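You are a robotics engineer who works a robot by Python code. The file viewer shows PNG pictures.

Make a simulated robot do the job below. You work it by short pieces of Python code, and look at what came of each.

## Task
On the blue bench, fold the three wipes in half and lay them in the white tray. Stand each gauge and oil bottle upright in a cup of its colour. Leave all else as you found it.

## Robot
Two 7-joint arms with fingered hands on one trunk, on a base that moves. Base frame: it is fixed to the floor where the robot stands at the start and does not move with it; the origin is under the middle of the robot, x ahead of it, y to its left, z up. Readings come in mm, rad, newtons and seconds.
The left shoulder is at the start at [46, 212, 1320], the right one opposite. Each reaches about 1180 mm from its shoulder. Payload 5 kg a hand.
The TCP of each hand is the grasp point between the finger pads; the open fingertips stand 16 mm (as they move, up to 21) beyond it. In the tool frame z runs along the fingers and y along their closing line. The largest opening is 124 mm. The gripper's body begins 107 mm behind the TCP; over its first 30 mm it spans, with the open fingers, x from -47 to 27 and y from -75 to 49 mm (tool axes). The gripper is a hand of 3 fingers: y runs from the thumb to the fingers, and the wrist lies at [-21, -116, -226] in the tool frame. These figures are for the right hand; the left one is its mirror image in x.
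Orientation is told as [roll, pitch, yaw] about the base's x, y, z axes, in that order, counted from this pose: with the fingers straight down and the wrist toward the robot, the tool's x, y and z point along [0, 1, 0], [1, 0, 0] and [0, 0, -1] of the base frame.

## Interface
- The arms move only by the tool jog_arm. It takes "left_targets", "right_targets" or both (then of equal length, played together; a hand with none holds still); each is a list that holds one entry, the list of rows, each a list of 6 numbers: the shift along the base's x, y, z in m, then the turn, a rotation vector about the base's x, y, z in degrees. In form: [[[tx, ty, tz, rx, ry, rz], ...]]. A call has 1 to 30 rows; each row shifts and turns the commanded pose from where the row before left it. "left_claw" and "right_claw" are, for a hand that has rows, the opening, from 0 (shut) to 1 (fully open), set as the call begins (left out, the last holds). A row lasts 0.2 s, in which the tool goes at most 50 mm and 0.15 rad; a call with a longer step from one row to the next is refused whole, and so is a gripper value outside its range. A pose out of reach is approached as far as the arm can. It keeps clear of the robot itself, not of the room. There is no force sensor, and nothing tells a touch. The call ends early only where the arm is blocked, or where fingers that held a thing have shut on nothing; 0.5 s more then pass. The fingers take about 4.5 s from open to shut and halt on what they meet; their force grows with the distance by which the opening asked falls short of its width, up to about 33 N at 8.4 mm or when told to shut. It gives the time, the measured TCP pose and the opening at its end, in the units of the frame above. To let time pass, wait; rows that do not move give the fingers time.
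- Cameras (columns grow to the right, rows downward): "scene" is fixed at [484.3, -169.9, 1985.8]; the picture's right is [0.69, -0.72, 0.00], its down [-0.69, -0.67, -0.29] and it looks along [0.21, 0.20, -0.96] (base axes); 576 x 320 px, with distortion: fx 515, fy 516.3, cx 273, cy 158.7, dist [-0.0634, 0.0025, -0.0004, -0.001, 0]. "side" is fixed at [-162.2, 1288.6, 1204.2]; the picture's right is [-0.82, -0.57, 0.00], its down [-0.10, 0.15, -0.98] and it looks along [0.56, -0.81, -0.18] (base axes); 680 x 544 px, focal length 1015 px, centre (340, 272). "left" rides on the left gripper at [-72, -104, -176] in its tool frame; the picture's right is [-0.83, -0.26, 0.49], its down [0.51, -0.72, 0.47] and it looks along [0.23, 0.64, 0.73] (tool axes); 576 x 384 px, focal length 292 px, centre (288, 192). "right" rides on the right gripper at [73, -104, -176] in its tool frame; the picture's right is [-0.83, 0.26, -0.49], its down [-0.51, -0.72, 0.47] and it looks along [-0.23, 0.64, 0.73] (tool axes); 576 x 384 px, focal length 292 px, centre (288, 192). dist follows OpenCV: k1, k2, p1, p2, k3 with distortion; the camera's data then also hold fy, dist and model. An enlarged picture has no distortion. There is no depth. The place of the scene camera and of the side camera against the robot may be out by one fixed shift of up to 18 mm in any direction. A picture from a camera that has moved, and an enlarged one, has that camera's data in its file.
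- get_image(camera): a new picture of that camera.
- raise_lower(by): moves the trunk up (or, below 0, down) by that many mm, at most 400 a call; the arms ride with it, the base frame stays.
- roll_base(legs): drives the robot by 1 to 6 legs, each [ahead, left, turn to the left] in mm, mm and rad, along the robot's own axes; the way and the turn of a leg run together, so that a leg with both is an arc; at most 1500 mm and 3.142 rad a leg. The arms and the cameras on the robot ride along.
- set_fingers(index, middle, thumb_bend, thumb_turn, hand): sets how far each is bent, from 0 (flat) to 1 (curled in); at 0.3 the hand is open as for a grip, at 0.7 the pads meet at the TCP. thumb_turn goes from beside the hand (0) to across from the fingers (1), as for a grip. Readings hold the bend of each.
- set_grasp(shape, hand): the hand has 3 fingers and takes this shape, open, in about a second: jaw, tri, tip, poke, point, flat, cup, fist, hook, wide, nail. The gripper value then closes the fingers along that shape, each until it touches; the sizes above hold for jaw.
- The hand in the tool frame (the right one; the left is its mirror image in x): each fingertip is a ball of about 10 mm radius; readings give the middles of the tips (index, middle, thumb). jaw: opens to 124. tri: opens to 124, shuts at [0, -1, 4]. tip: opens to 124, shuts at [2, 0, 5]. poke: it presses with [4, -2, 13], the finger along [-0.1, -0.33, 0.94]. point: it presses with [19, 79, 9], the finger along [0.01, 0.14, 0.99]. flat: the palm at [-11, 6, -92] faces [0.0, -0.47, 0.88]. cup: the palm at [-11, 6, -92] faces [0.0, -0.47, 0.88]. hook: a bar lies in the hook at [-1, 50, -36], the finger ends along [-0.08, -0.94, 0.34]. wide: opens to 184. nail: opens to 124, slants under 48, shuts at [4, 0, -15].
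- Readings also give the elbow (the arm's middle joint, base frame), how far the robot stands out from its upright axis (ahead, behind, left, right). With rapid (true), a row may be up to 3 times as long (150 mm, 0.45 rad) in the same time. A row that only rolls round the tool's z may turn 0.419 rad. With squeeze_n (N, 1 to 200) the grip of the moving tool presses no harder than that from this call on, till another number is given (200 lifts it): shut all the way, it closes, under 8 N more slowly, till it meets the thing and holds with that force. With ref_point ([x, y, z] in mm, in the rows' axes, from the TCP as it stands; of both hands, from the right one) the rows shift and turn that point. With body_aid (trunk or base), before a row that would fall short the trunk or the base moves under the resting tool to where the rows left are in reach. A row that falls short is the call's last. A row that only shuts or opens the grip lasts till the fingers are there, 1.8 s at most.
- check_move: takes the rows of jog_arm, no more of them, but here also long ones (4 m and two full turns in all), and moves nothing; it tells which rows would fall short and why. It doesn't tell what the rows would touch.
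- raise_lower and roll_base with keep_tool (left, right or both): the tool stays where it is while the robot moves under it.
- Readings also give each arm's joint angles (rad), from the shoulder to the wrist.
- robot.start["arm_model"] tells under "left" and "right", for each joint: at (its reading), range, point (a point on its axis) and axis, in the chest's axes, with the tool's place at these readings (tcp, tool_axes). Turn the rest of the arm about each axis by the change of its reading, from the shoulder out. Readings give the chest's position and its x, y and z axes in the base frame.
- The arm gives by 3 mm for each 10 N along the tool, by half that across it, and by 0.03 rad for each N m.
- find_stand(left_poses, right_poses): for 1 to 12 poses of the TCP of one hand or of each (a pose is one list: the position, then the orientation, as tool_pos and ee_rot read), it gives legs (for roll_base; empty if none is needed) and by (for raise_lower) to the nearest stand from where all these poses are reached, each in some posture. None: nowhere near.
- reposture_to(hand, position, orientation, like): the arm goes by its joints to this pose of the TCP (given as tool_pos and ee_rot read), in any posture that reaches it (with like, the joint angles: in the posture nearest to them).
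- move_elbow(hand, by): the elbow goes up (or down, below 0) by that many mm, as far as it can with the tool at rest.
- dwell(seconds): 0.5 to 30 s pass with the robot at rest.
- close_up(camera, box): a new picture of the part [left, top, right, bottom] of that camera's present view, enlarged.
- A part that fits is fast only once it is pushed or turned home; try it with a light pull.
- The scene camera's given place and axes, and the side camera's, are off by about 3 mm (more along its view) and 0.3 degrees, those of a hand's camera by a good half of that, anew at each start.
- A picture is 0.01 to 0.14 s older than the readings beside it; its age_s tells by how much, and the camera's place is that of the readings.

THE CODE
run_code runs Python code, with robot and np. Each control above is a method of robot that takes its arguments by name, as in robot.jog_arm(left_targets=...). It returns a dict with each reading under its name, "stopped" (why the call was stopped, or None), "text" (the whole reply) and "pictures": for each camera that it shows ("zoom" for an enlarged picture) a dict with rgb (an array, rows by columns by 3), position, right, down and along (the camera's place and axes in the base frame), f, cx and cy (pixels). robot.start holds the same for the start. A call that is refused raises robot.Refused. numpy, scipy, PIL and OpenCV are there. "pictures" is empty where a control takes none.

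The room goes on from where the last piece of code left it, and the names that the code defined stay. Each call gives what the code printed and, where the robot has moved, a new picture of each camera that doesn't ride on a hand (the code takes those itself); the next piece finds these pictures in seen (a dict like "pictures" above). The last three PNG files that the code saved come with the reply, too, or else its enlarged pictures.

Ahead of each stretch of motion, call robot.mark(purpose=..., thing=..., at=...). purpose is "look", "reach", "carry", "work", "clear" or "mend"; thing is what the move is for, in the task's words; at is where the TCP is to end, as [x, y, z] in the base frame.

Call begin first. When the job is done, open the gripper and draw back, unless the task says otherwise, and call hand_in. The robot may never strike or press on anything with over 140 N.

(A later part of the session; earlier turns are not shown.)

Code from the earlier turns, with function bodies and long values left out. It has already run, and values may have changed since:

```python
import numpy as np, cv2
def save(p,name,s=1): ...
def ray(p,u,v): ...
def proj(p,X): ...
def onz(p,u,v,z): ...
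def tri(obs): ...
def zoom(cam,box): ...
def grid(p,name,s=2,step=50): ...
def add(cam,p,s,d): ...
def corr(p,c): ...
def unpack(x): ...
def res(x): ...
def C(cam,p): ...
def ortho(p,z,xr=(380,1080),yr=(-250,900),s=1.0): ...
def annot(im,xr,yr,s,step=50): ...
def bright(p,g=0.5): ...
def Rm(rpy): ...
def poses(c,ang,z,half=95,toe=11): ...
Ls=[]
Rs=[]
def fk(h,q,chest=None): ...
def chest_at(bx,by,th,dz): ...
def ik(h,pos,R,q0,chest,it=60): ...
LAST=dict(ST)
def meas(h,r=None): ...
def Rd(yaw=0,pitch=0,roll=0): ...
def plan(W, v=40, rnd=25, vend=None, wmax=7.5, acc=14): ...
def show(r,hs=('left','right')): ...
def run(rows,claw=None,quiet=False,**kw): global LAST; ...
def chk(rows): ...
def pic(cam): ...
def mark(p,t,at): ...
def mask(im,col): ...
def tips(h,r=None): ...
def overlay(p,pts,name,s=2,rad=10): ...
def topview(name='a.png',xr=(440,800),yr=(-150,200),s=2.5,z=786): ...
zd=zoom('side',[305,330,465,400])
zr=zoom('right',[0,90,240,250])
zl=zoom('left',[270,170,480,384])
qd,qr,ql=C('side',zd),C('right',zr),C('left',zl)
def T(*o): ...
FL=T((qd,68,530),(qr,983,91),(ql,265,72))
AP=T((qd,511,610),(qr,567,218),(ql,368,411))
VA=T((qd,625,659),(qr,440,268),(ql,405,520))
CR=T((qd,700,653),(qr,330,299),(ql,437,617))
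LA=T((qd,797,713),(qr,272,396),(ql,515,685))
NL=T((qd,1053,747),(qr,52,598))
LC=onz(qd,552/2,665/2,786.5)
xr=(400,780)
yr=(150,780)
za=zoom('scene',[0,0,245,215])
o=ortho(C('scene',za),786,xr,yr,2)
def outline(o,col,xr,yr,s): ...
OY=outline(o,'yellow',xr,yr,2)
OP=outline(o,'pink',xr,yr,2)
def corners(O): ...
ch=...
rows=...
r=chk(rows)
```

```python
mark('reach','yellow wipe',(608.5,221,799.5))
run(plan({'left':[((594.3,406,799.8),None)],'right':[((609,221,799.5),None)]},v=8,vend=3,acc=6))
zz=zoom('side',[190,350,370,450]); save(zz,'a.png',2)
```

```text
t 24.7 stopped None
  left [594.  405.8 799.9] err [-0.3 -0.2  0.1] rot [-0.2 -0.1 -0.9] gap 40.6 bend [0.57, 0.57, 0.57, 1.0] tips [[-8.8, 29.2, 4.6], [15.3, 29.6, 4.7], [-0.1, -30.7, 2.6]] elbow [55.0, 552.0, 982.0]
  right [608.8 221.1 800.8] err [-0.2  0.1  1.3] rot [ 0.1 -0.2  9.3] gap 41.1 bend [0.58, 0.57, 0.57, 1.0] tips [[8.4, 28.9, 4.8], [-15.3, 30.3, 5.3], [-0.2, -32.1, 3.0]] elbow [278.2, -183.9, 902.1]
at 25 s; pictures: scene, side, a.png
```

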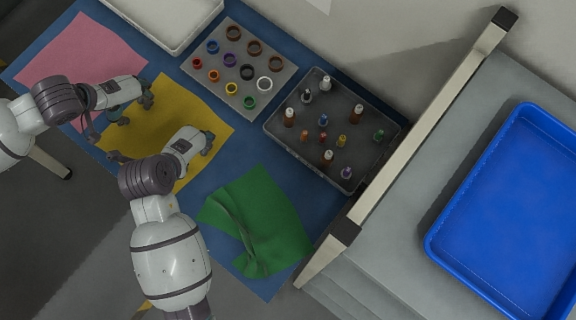

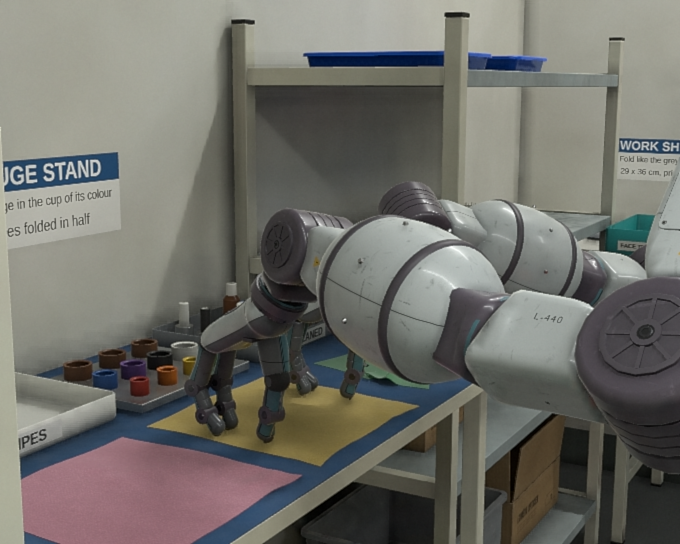

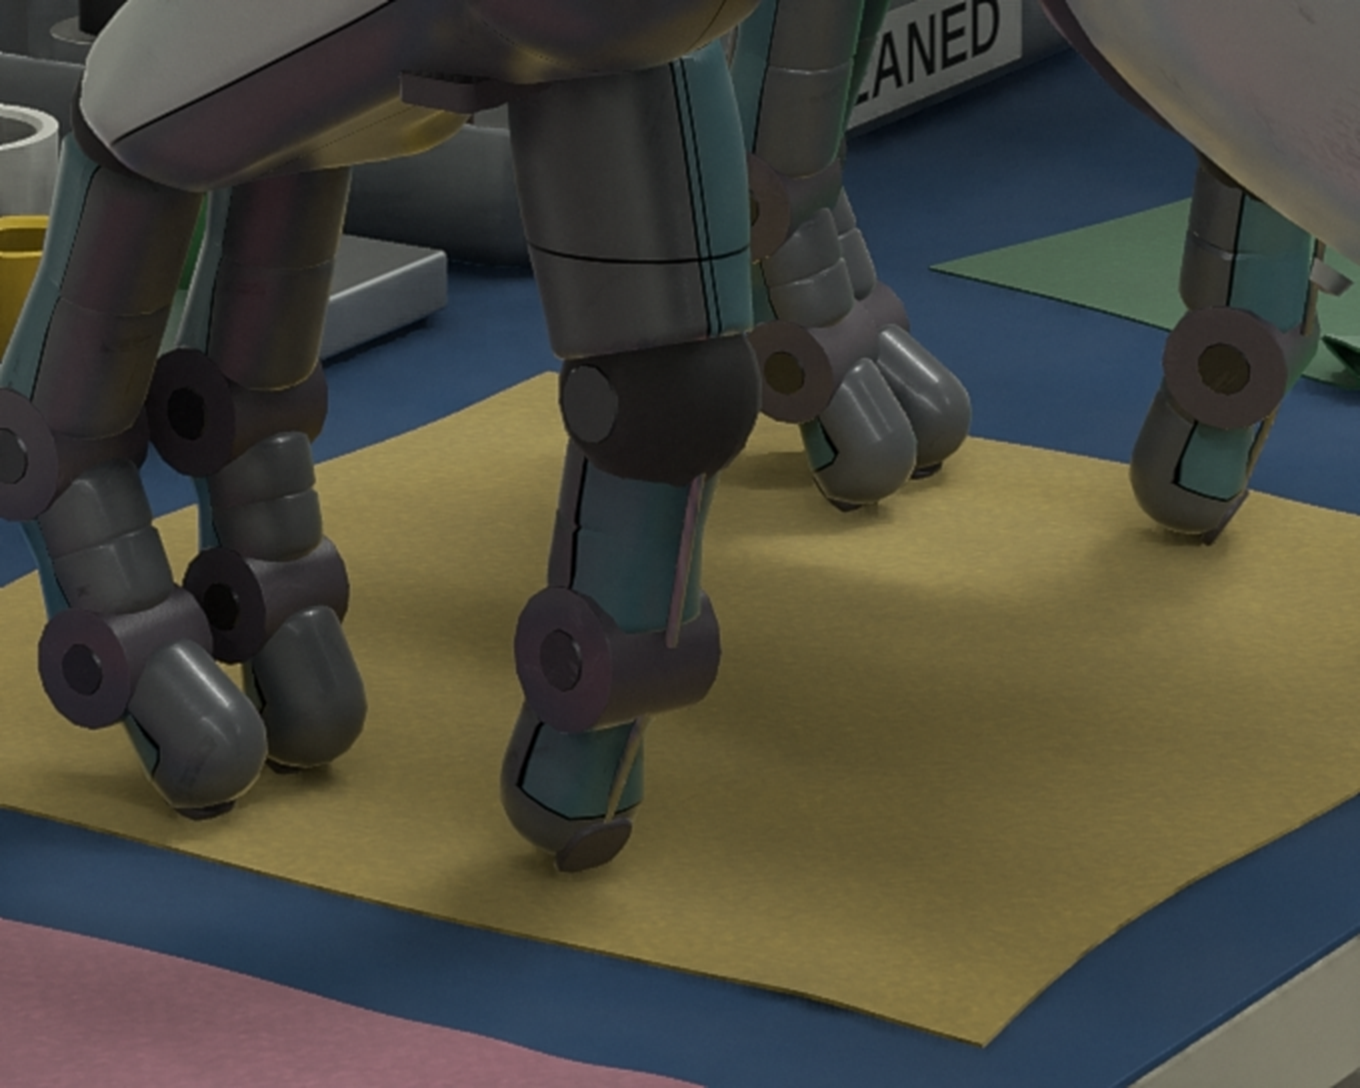

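```python
mark('work','yellow wipe',(608.5,221,799.5))
rl=np.zeros((2,6)); rl[0,2]=-0.0013
run({'left':rl})
run({'left':np.zeros((4,6)),'right':np.zeros((4,6))},claw=0.13)
zz=zoom('side',[190,350,370,450]); save(zz,'a.png',2)
save(bright(zoom('left',[270,40,576,330]),0.8),'b.png',2)
```

```text
t 25.6 stopped None
  left [594.5 406.1 799.8] err [0.2 0.1 1.3] rot [-0.2 -0.2 -1. ] gap 41.8 bend [0.57, 0.57, 0.56, 1.0] tips [[-7.9, 29.6, 4.6], [15.4, 29.9, 4.3], [-0.1, -30.7, 2.6]] elbow [55.0, 552.0, 982.0]
t 27.1 stopped stopped in row 2 (right hand): the held thing left the tool; the commanded pose is now the measured one
  left [594.5 406.2 799.3] err [0.2 0.2 0.8] rot [-0.2 -0.1 -0.9] gap 10.6 bend [0.7, 0.7, 0.68, 1.0] tips [[-8.8, 10.7, 3.3], [14.8, 11.1, 2.8], [-1.6, -8.0, 0.8]] elbow [55.0, 552.0, 982.0]
  right [608.9 220.8 800.6] err [-0.1 -0.2  1.1] rot [ 0.  -0.2  9.3] gap 15.0 bend [0.66, 0.66, 0.65, 1.0] tips [[9.0, 16.1, 3.6], [-15.2, 17.2, 4.3], [-0.4, -18.9, 2.7]] elbow [278.1, -183.0, 901.9]
time_s: 27.1
left_tool_pos: [594.5, 406.2, 799.3]
left_ee_rot: [-0.004, -0.002, -0.015]
left_finger_gap: 10.6
left_shape: jaw
left_bend: [0.7, 0.7, 0.68, 1.0]
left_fingertips: [[-8.8, 10.7, 3.3], [14.8, 11.1, 2.8], [-1.6, -8.0, 0.8]]
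left_joint angles: [0.244, 0.796, -0.073, 1.972, 0.583, -1.108, 0.356]
left_elbow: [55.0, 552.0, 982.0]
right_tool_pos: [608.9, 220.8, 800.6]
right_ee_rot: [0.0, -0.003, 0.162]
right_finger_gap: 15.0
right_shape: jaw
right_bend: [0.66, 0.66, 0.65, 1.0]
right_fingertips: [[9.0, 16.1, 3.6], [-15.2, 17.2, 4.3], [-0.4, -18.9, 2.7]]
right_joint angles: [0.787, 0.003, -0.967, 1.682, -0.087, -1.499, 0.826]
right_elbow: [278.1, -183.0, 901.9]
left joints allow a turn about the tool's z of: [3.665, -0.873]
right joints allow a turn about the tool's z of: [1.222, -4.014]
trunk travel left (down, up): [-506.0, 57.0]
robot x, y, heading: [3.1, -1.1, 0.0]
stands out: [680.0, 260.0, 640.0, 290.0]
chest position: [26.7, -0.1, 1326.6]
chest axes: [[0.9481, 0.0, -0.3179], [0.0, 1.0, 0.0001], [0.3179, -0.0001, 0.9481]]
stopped in row 2 (right hand): the held thing left the tool; the commanded pose is now the measured one
Traceback (most recent call last):
  File "code29", line 5, in <module>
    run({'left':np.zeros((4,6)),'right':np.zeros((4,6))},claw=0.13)
    ~~~^^^^^^^^^^^^^^^^^^^^^^^^^^^^^^^^^^^^^^^^^^^^^^^^^^^^^^^^^^^^
  File "code12", line 56, in run
    raise RuntimeError('stopped')
RuntimeError: stopped
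at 27 s; pictures: scene, side
```

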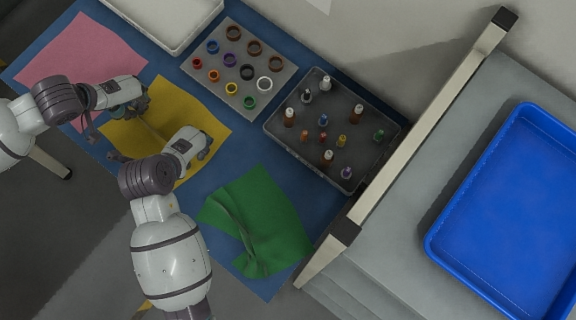

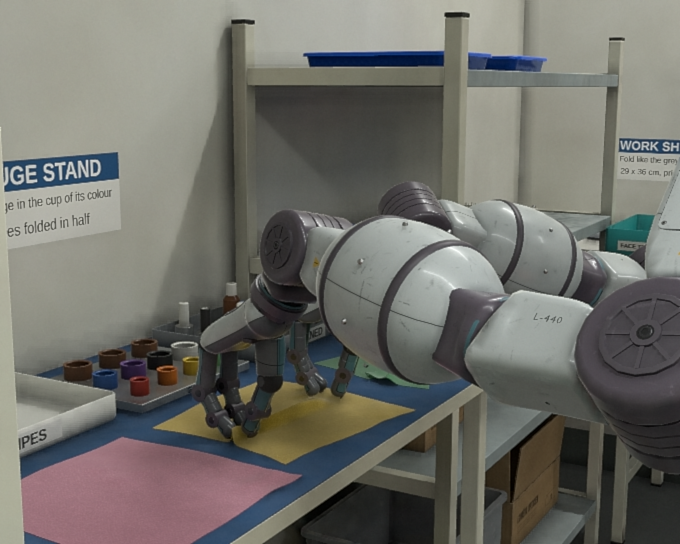

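```python
zz=zoom('side',[190,350,370,450]); save(bright(zz,.8),'a.png',2)
save(bright(zoom('left',[270,40,576,330]),0.8),'b.png',2)
save(bright(zoom('right',[0,30,320,330]),0.8),'c.png',2)
```

```text
at 28 s; pictures: a.png, b.png, c.png
```

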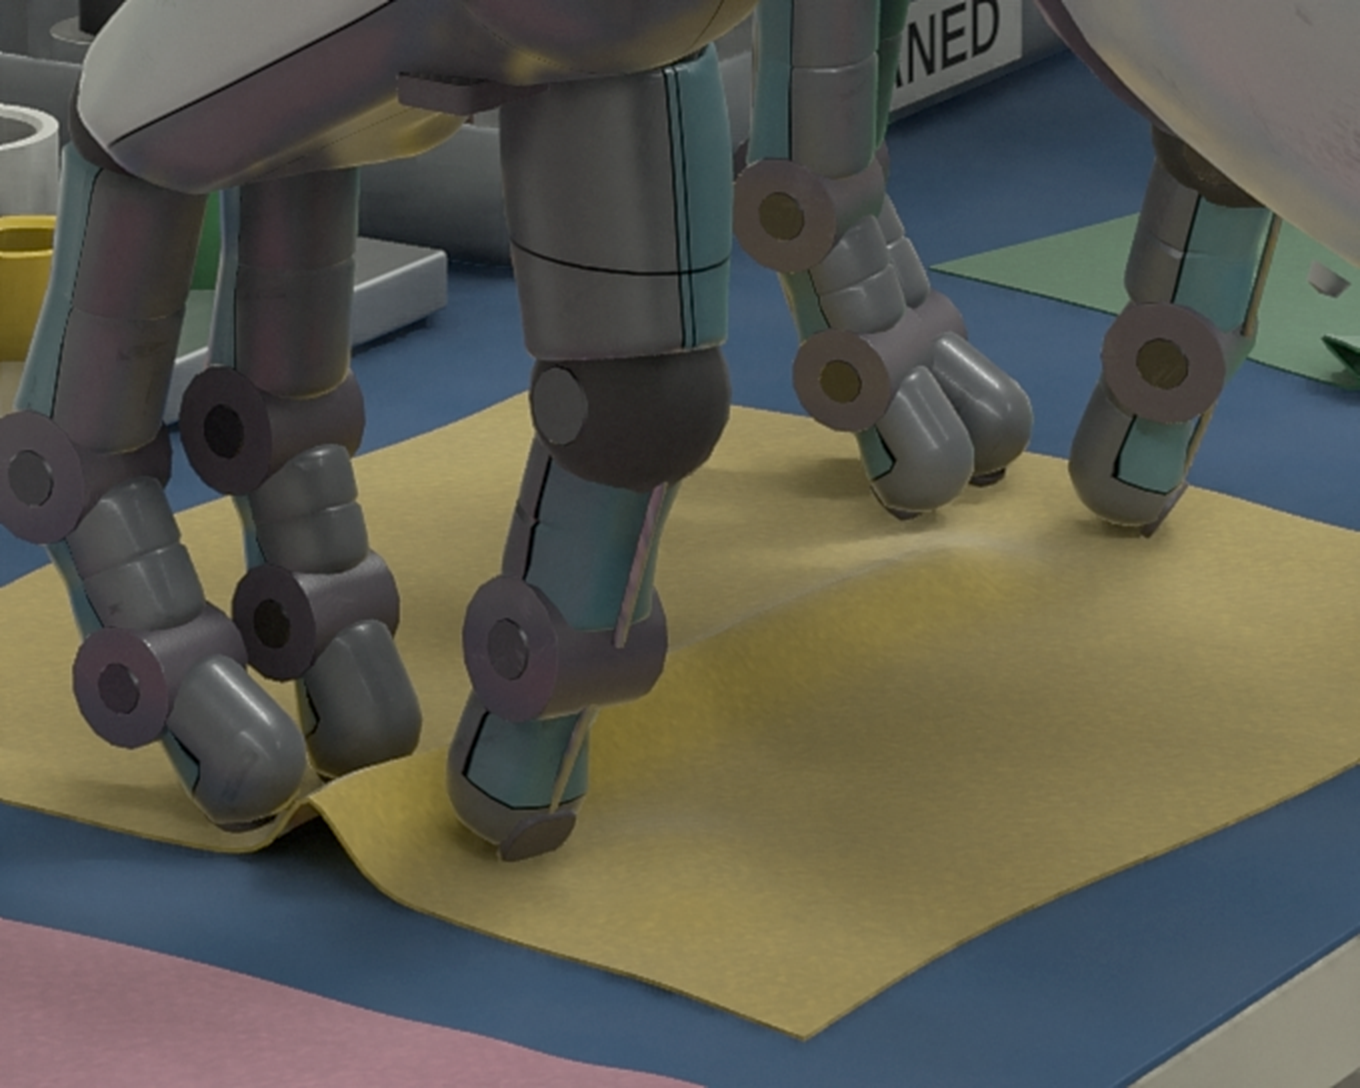

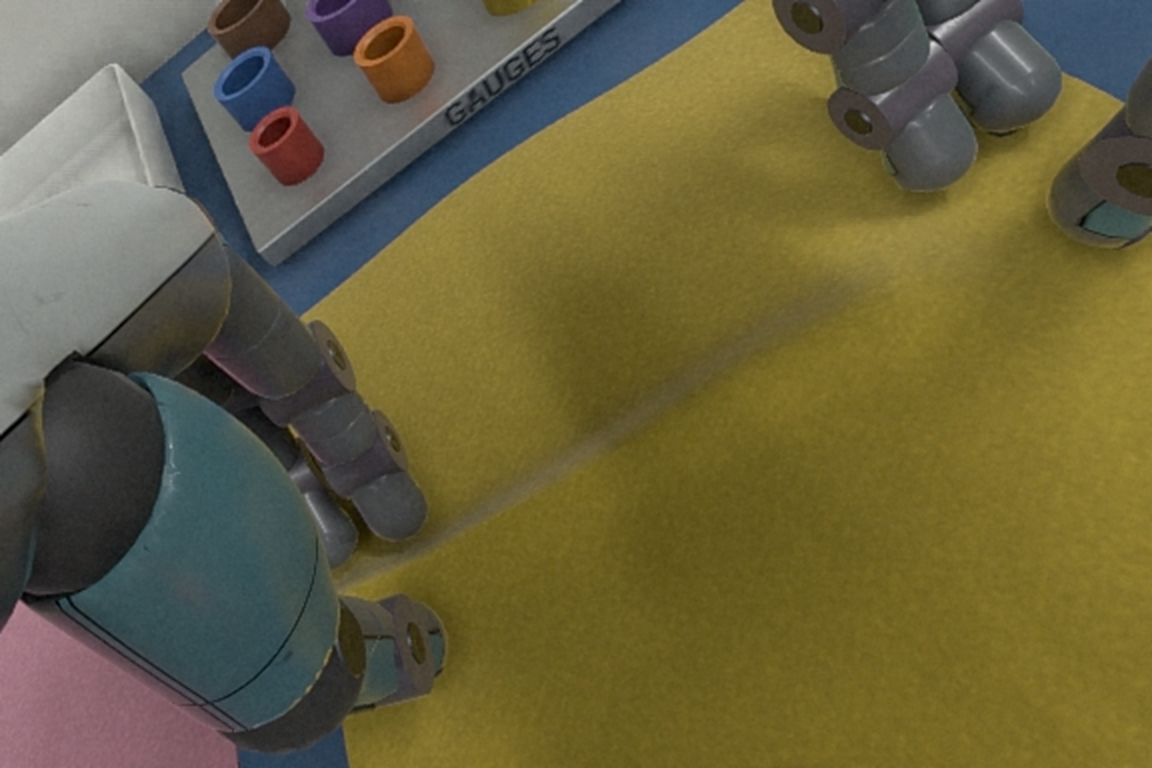

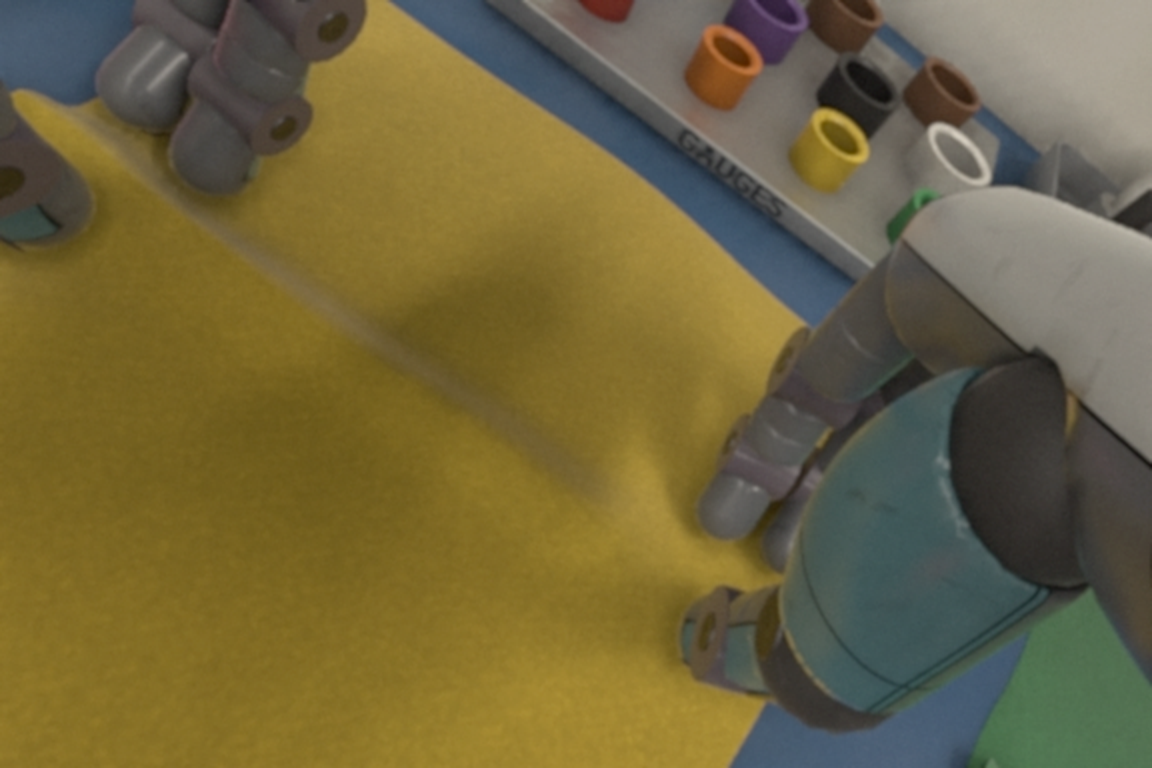

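```python
mark('mend','yellow wipe',(609,221,807))
rl=np.zeros((8,6)); rl[0,2]=-0.0008
rr=np.zeros((8,6)); rr[0,2]=0.004; rr[1,2]=0.003
try: run({'left':rl,'right':rr},claw={'left':0,'right':0.34})
except RuntimeError: pass
zz=zoom('side',[190,350,370,450]); save(bright(zz,.8),'a.png',2)
save(bright(zoom('left',[270,40,576,330]),0.8),'b.png',2)
save(bright(zoom('right',[0,30,320,330]),0.8),'c.png',2)
```

```text
t 30.1 stopped None
  left [594.4 406.2 799.9] err [-0.1  0.   1.4] rot [-0.2 -0.1 -0.9] gap 15.7 bend [0.65, 0.65, 0.65, 1.0] tips [[-9.2, 17.8, 4.5], [14.6, 17.1, 5.0], [0.1, -18.4, 3.5]] elbow [55.0, 552.0, 982.0]
  right [608.7 220.8 807.8] err [-0.2  0.   0.2] rot [ 0.  -0.1  9.3] gap 40.3 bend [0.56, 0.57, 0.58, 1.0] tips [[8.6, 31.1, 5.1], [-14.6, 30.5, 4.2], [0.1, -30.4, 4.1]] elbow [280.0, -181.9, 902.9]
at 30 s; pictures: scene, side, a.png, b.png, c.png
```

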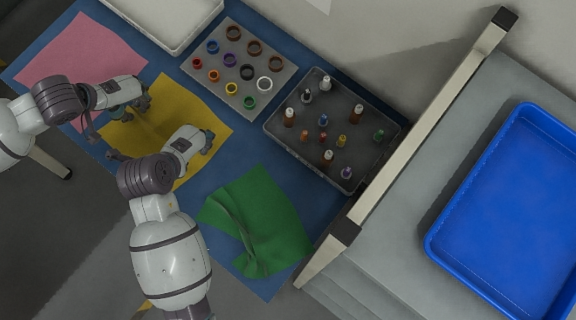

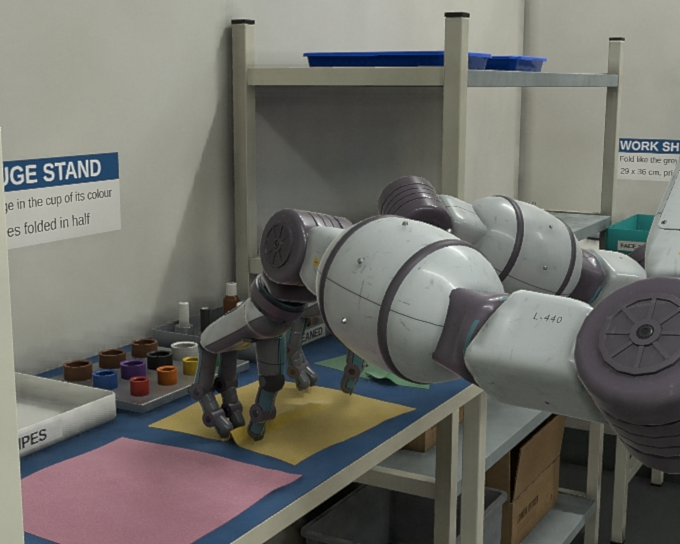

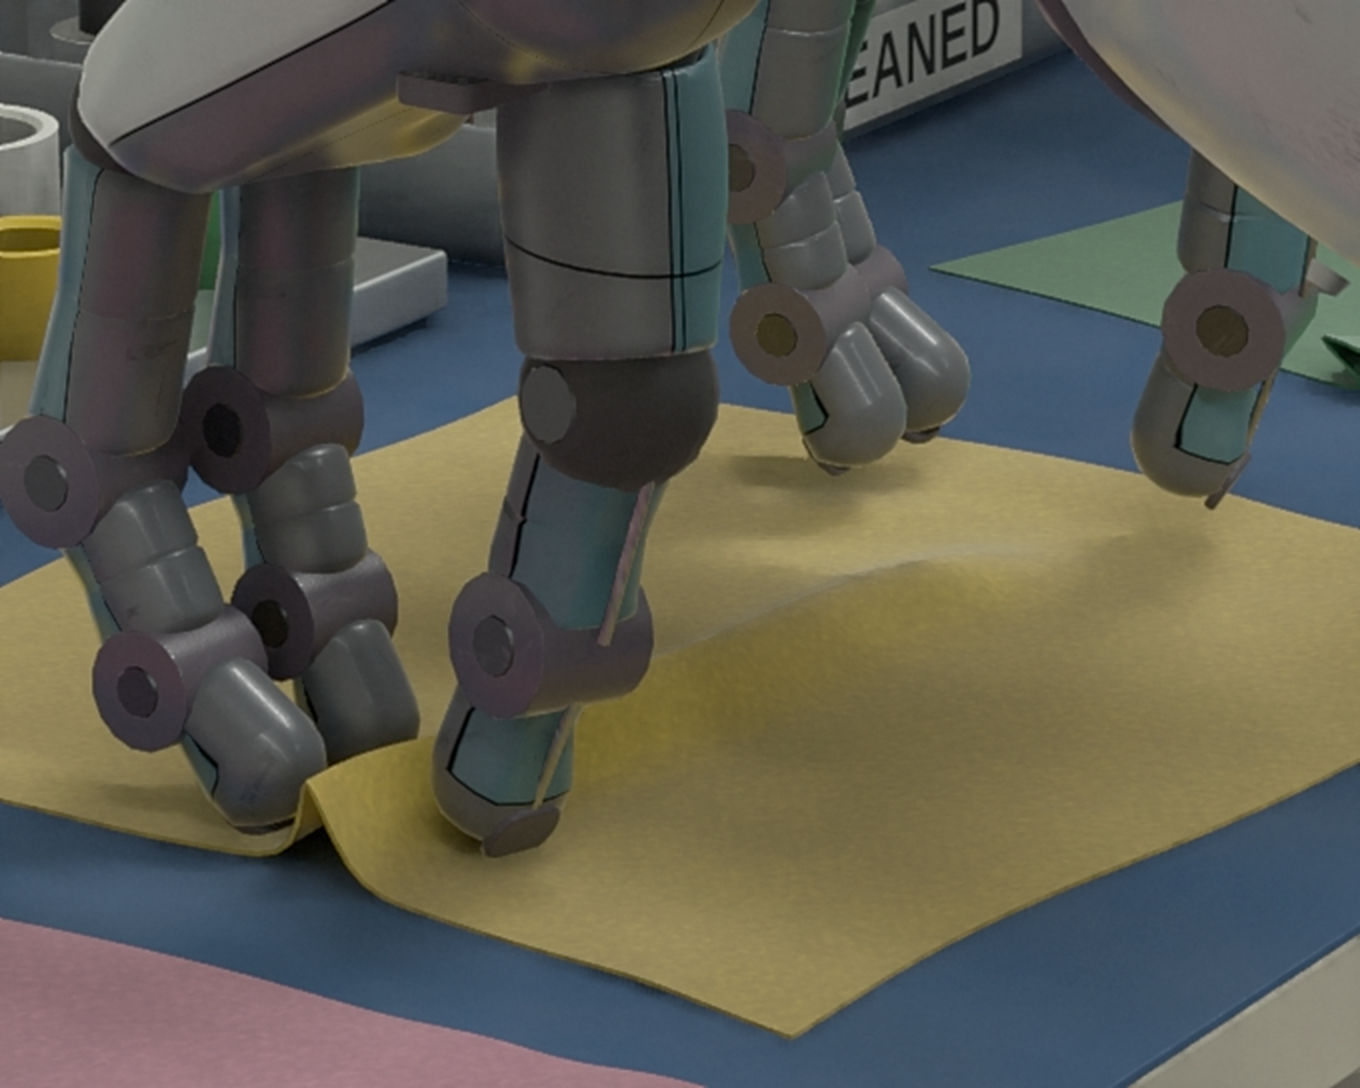

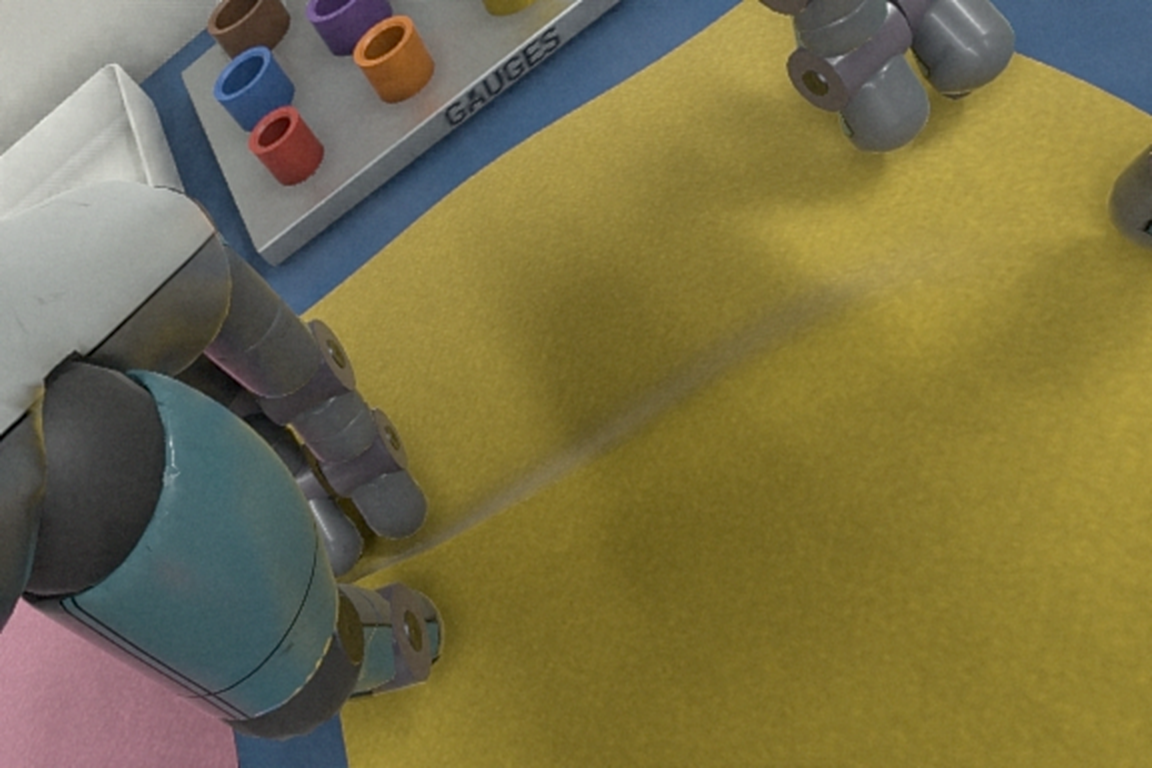

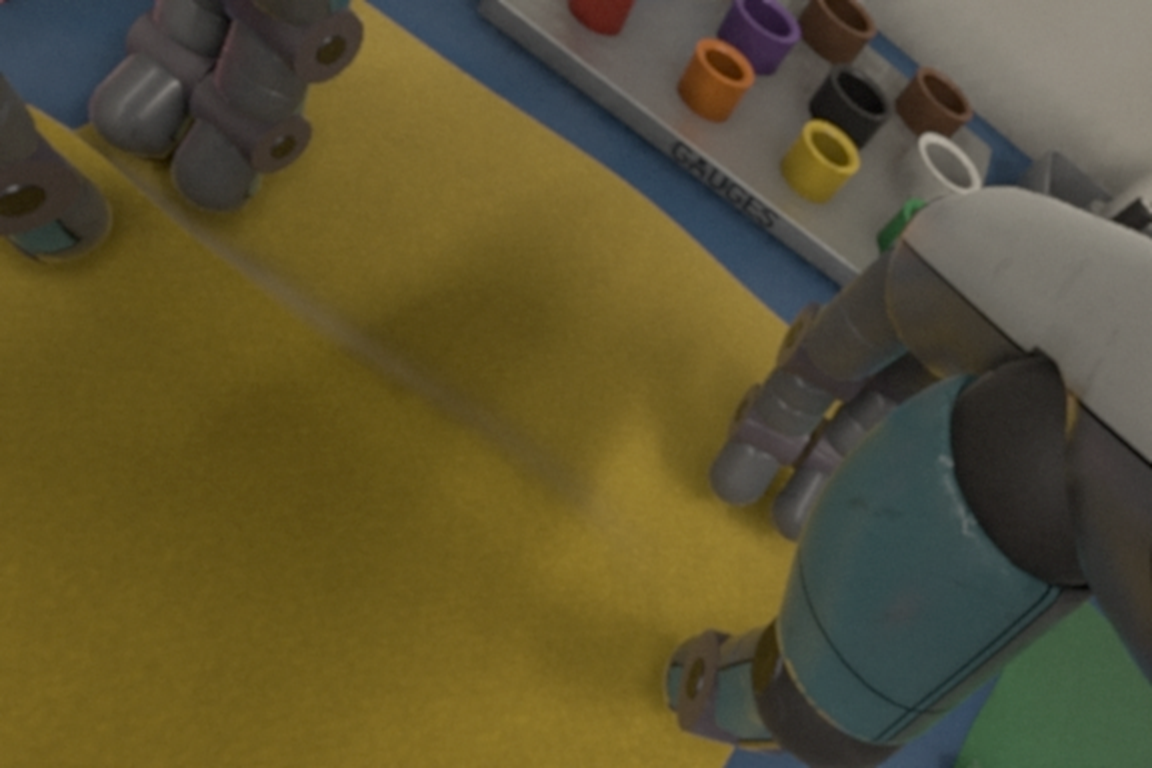

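```python
mark('work','yellow wipe',(607.5,222,798.7))
run(plan({'right':[((607.5,222,798.7),None)]},v=6,vend=3,acc=6))
try: run({'left':np.zeros((11,6)),'right':np.zeros((11,6))},claw=0)
except RuntimeError: pass
zz=zoom('side',[190,350,370,450]); save(bright(zz,.8),'a.png',2)
save(bright(zoom('left',[270,40,576,330]),0.8),'b.png',2)
save(bright(zoom('right',[0,30,320,330]),0.8),'c.png',2)
```

```text
t 30.9 stopped None
  right [608.2 222.  801.1] err [0.7 0.  2.4] rot [ 0.1 -0.3  9.3] gap 40.3 bend [0.56, 0.57, 0.58, 1.0] tips [[8.6, 31.1, 5.1], [-14.6, 30.5, 4.2], [0.1, -30.4, 4.1]] elbow [276.9, -182.0, 901.0]
t 35.7 stopped None
  left [594.3 406.3 800.2] err [-0.2  0.1  1.7] rot [-0.3 -0.1 -0.9] gap 15.0 bend [0.64, 0.65, 0.65, 1.0] tips [[-8.5, 17.5, 4.9], [16.4, 18.6, 4.5], [-0.1, -18.6, 4.3]] elbow [55.0, 552.0, 982.0]
  right [608.1 221.9 800.3] err [ 0.6 -0.1  1.6] rot [ 0.1 -0.2  9.3] gap 0.0 bend [0.7, 0.72, 0.7, 1.0] tips [[9.4, 2.9, 5.3], [-15.7, 2.2, 4.7], [-2.2, -3.7, 3.2]] elbow [276.9, -182.0, 901.0]
at 36 s; pictures: scene, side, a.png, b.png, c.png
```

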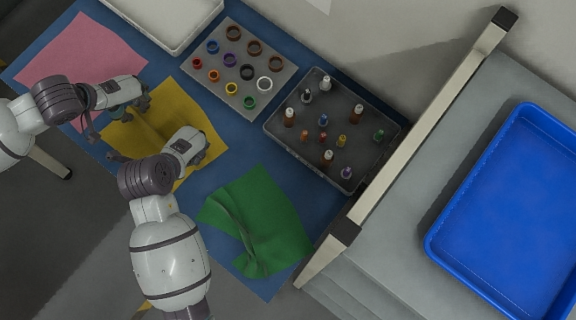

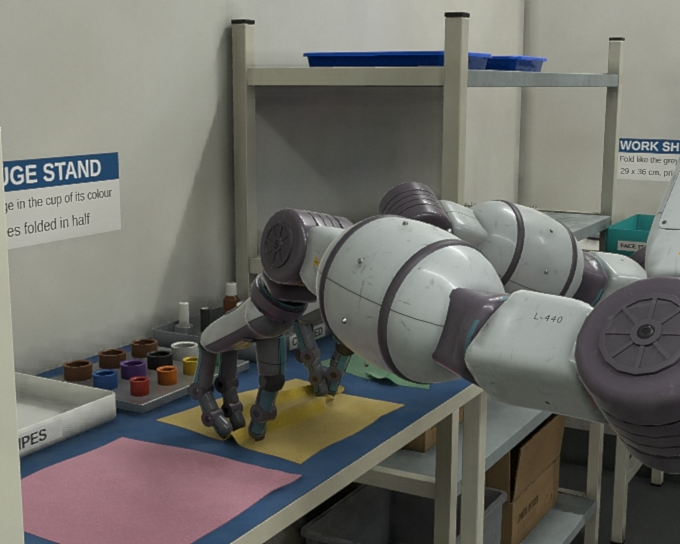

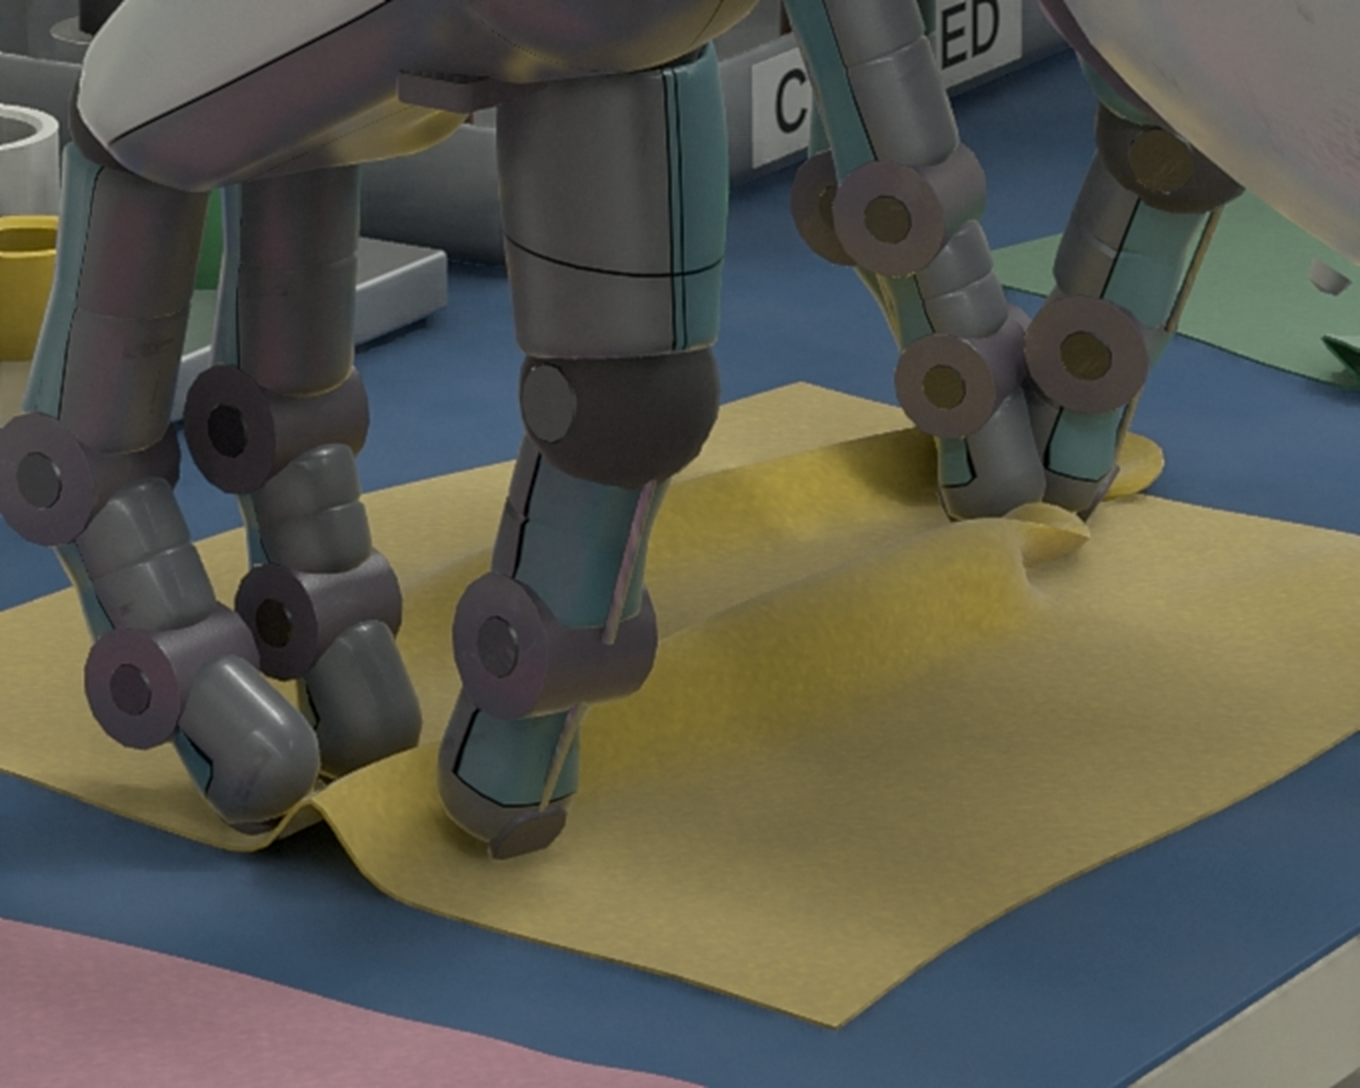

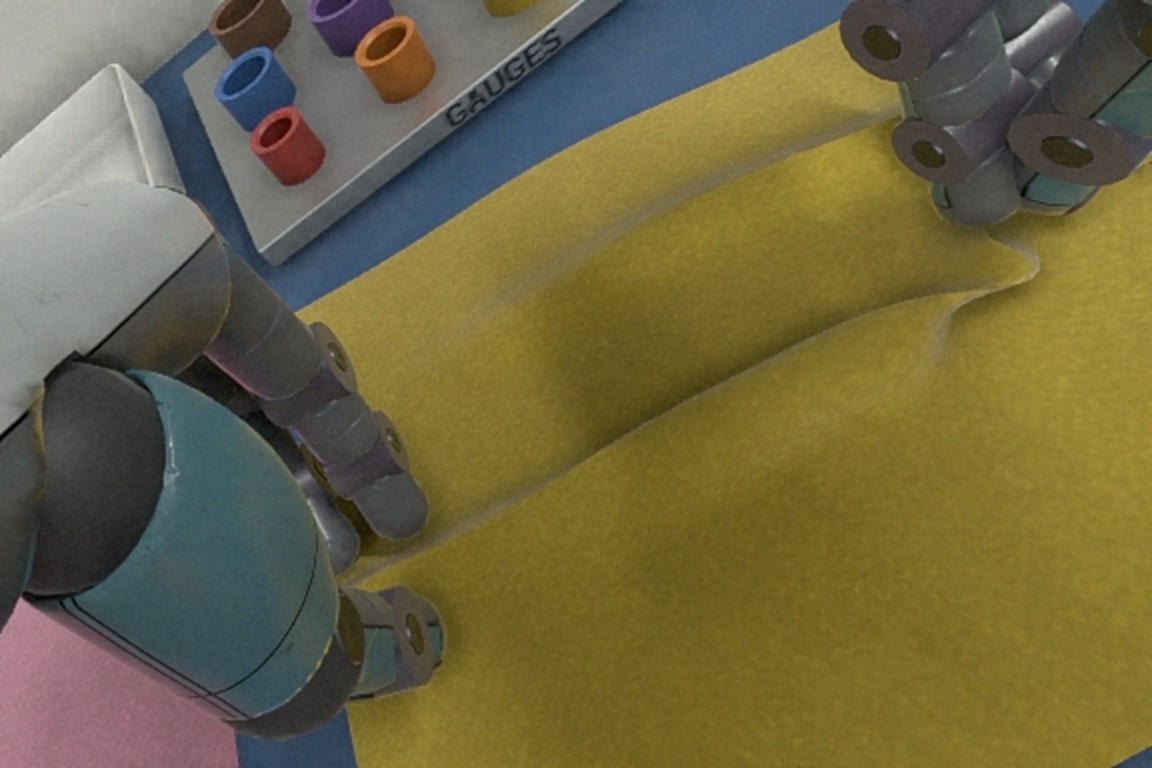

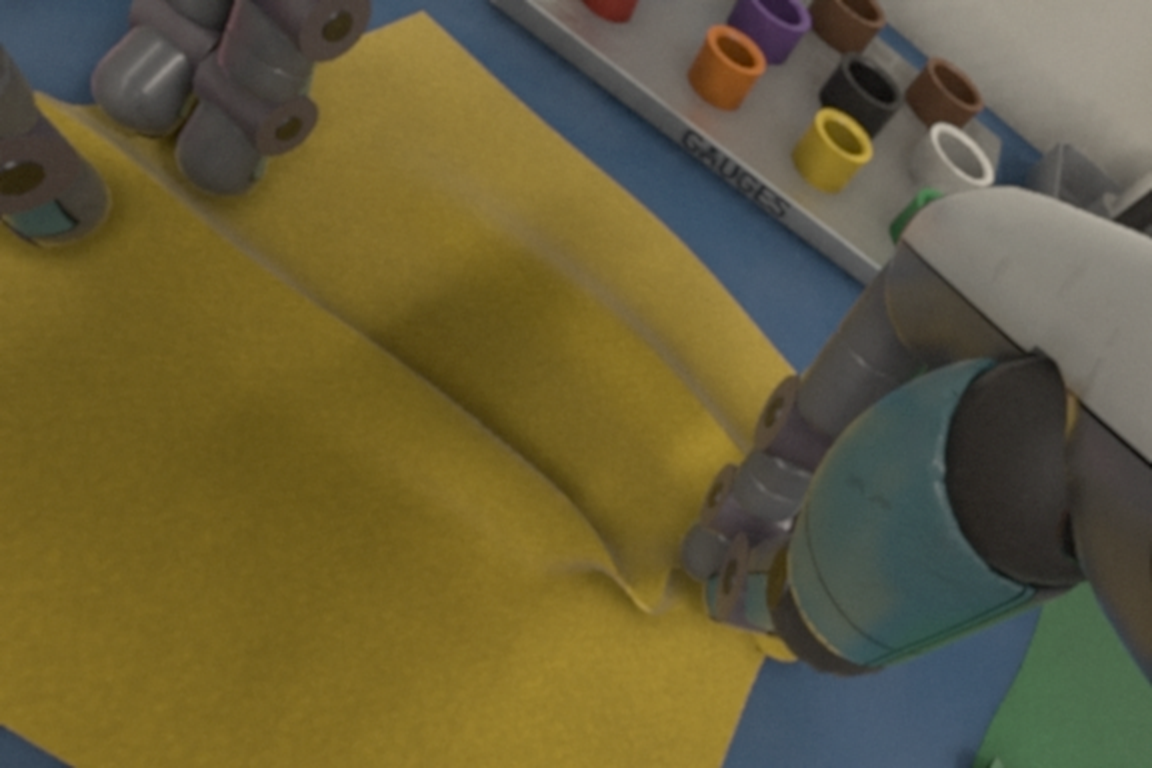

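```python
mark('work','yellow wipe',(594.5,406,800.7))
rl=np.zeros((7,6)); rl[0,2]=0.0022
rr=np.zeros((7,6)); rr[0,2]=0.002
try: run({'left':rl,'right':rr})
except RuntimeError: pass
zz=zoom('side',[190,350,370,450]); save(bright(zz,.8),'a.png',2)
save(bright(zoom('left',[456,40,576,140]),0.8),'b.png',2)
save(bright(zoom('right',[0,30,120,130]),0.8),'c.png',2)
```

```text
t 37.2 stopped None
  left [594.3 406.2 800.4] err [-0.2  0.  -0.3] rot [-0.2 -0.1 -0.9] gap 14.6 bend [0.65, 0.65, 0.65, 1.0] tips [[-9.8, 17.3, 5.1], [16.4, 18.6, 4.5], [-0.1, -18.6, 4.3]] elbow [55.0, 552.0, 982.0]
  right [608.  222.1 800.9] err [0.5 0.1 0.2] rot [ 0.  -0.1  9.3] gap 0.0 bend [0.7, 0.72, 0.7, 1.0] tips [[9.4, 2.9, 5.3], [-15.7, 2.2, 4.7], [-2.2, -3.7, 3.2]] elbow [276.9, -182.0, 901.0]
at 38 s; pictures: scene, side, a.png, b.png, c.png
```

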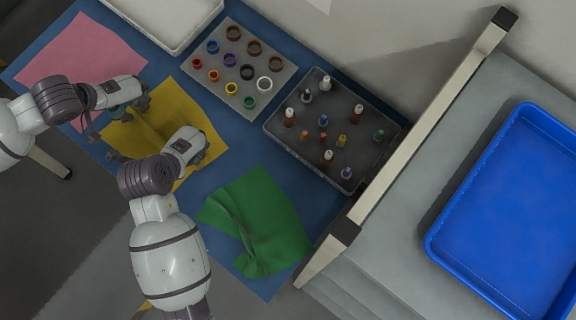

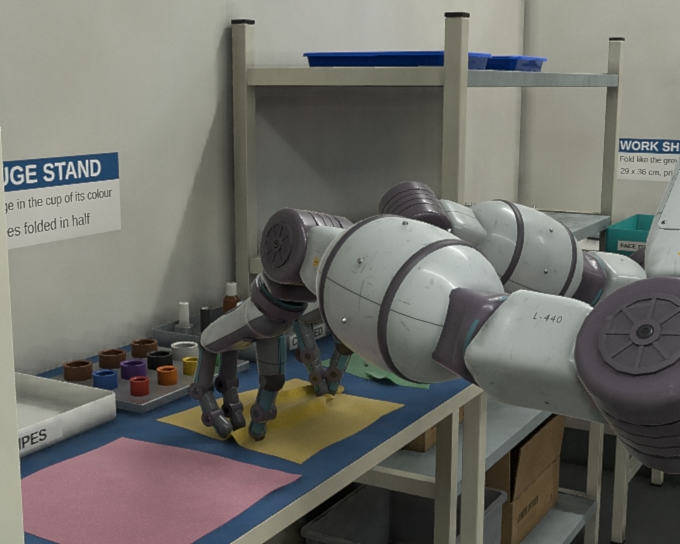

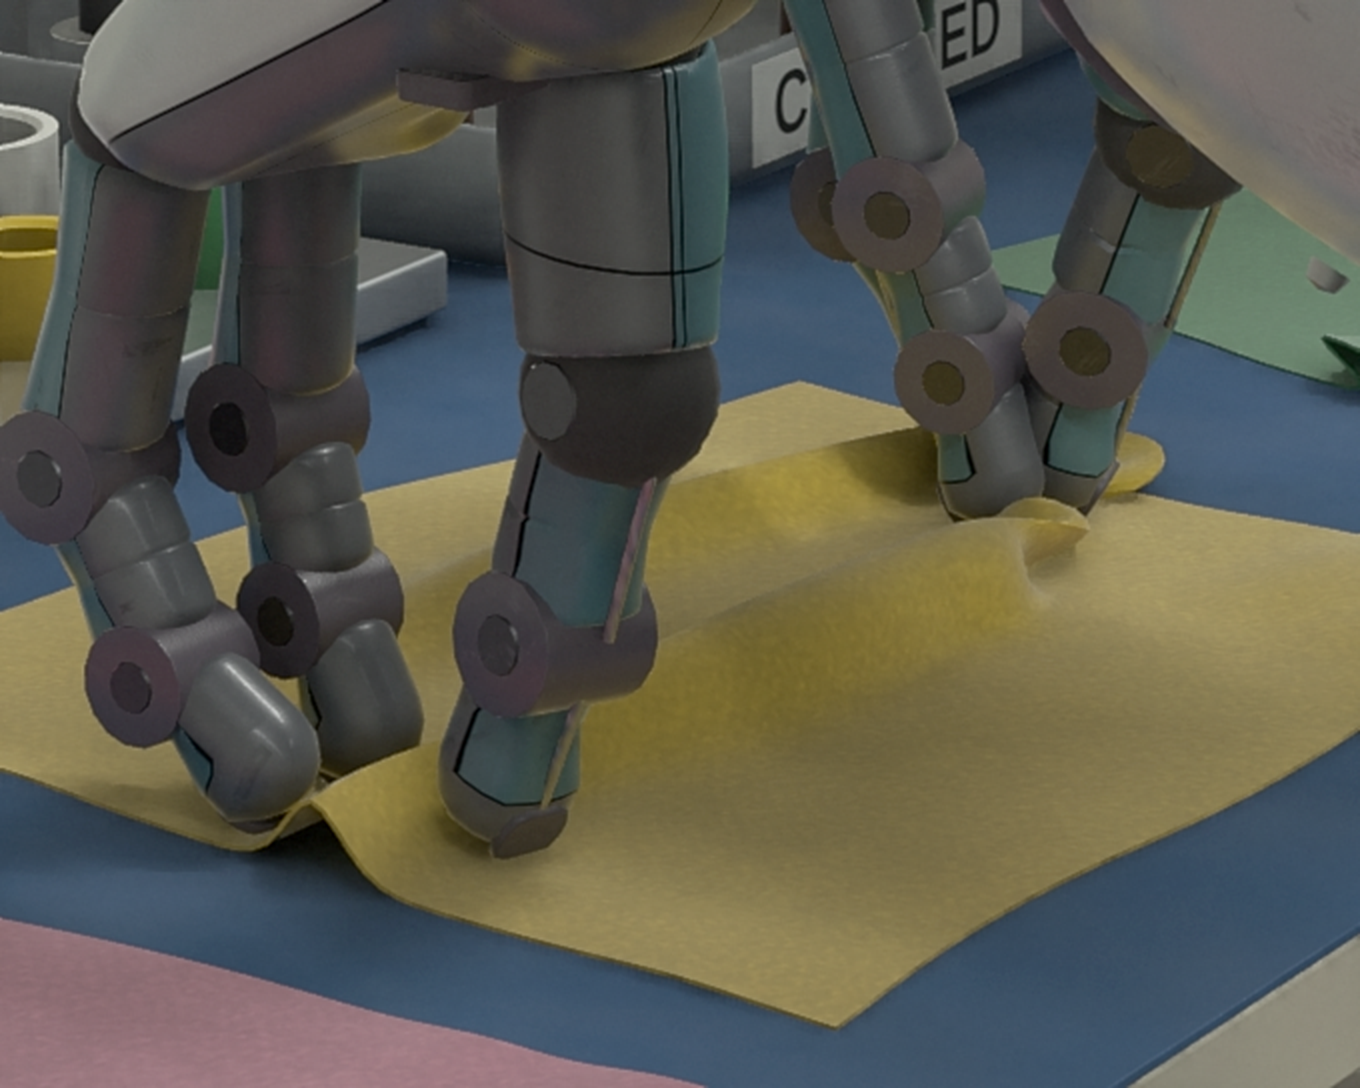

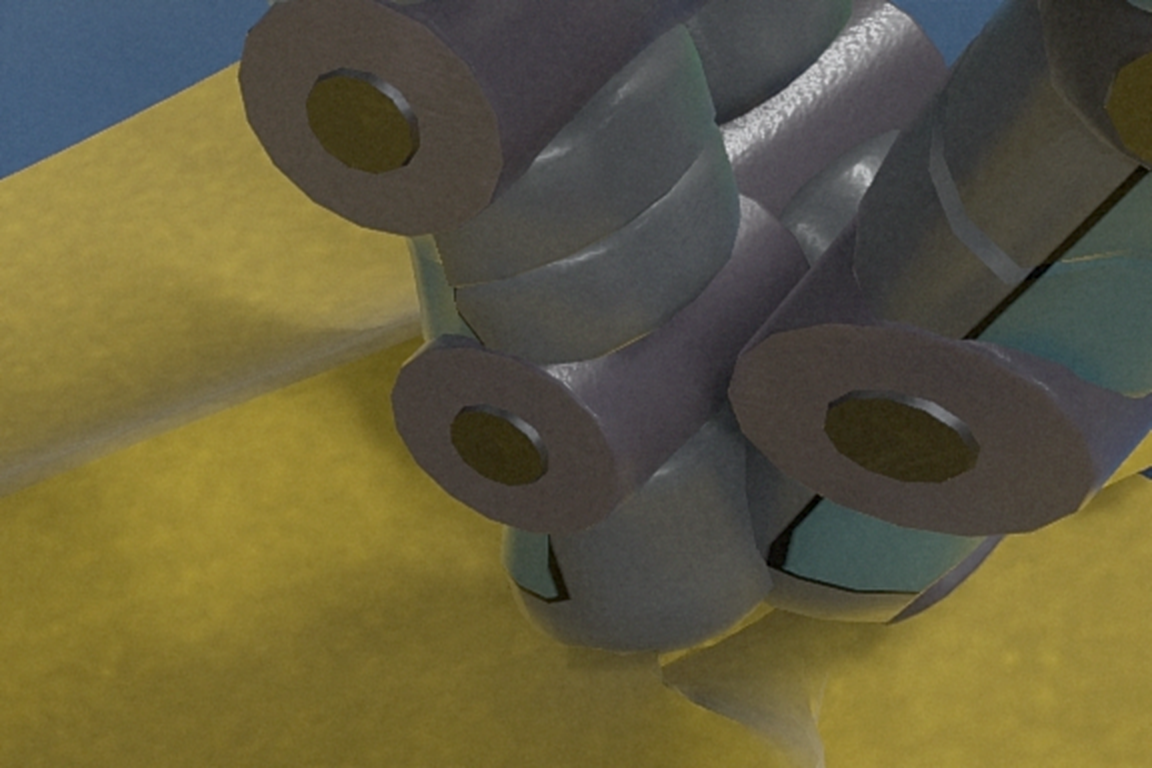

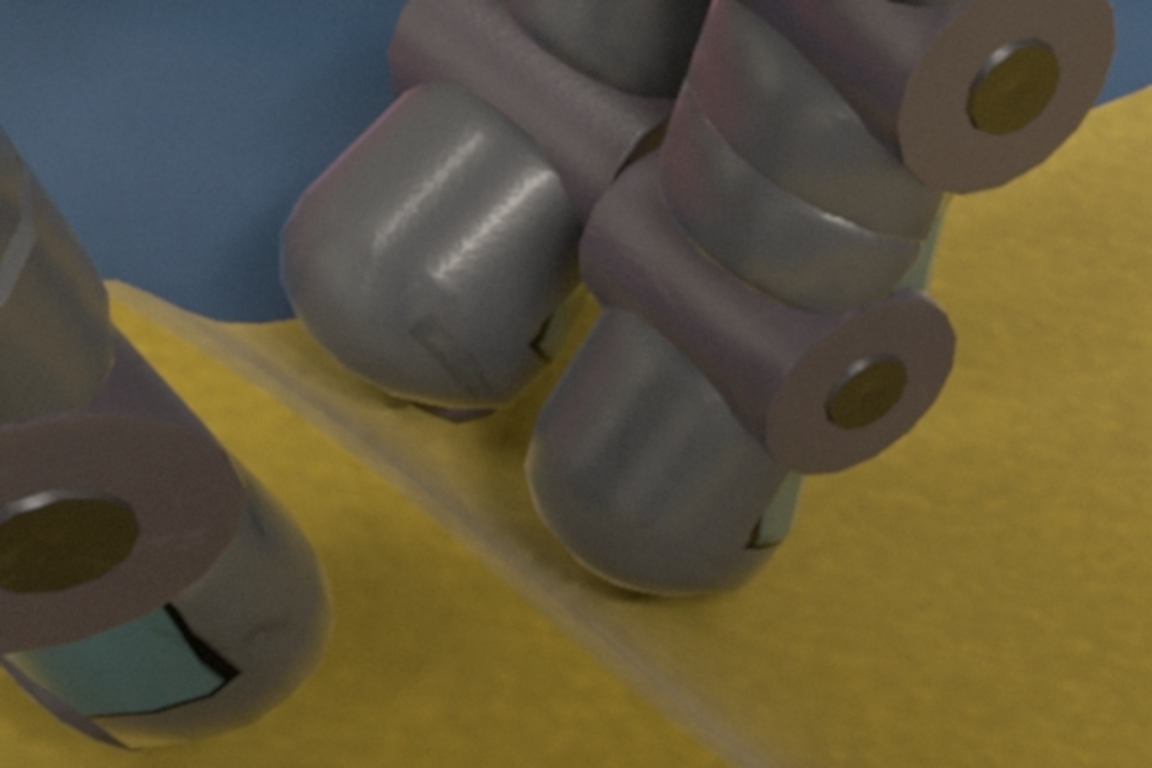

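```python
mark('work','yellow wipe',(594.5,406,800.7))
r=robot.set_fingers(hand='left',index=0.72,middle=0.72,thumb_bend=0.72); LAST=r; show(r)
zz=zoom('side',[190,350,370,450]); save(bright(zz,.8),'a.png',2)
save(bright(zoom('right',[0,30,120,130]),0.8),'c.png',2)
```

```text
t 39.2 stopped None
  left [594.3 406.2 800.3] err [-0.2  0.  -0.4] rot [-0.2 -0.1 -0.9] gap 5.9 bend [0.71, 0.72, 0.69, 1.0] tips [[-9.1, 8.0, 2.8], [15.0, 5.7, 0.7], [-0.9, -11.4, 2.0]] elbow [55.0, 552.0, 982.0]
  right [608.  222.1 800.8] err [0.5 0.1 0.1] rot [ 0.  -0.1  9.3] gap 0.0 bend [0.7, 0.72, 0.7, 1.0] tips [[9.4, 2.9, 5.3], [-15.7, 2.2, 4.7], [-2.2, -3.7, 3.2]] elbow [276.9, -182.0, 901.0]
at 39 s; pictures: scene, side, a.png, c.png
```

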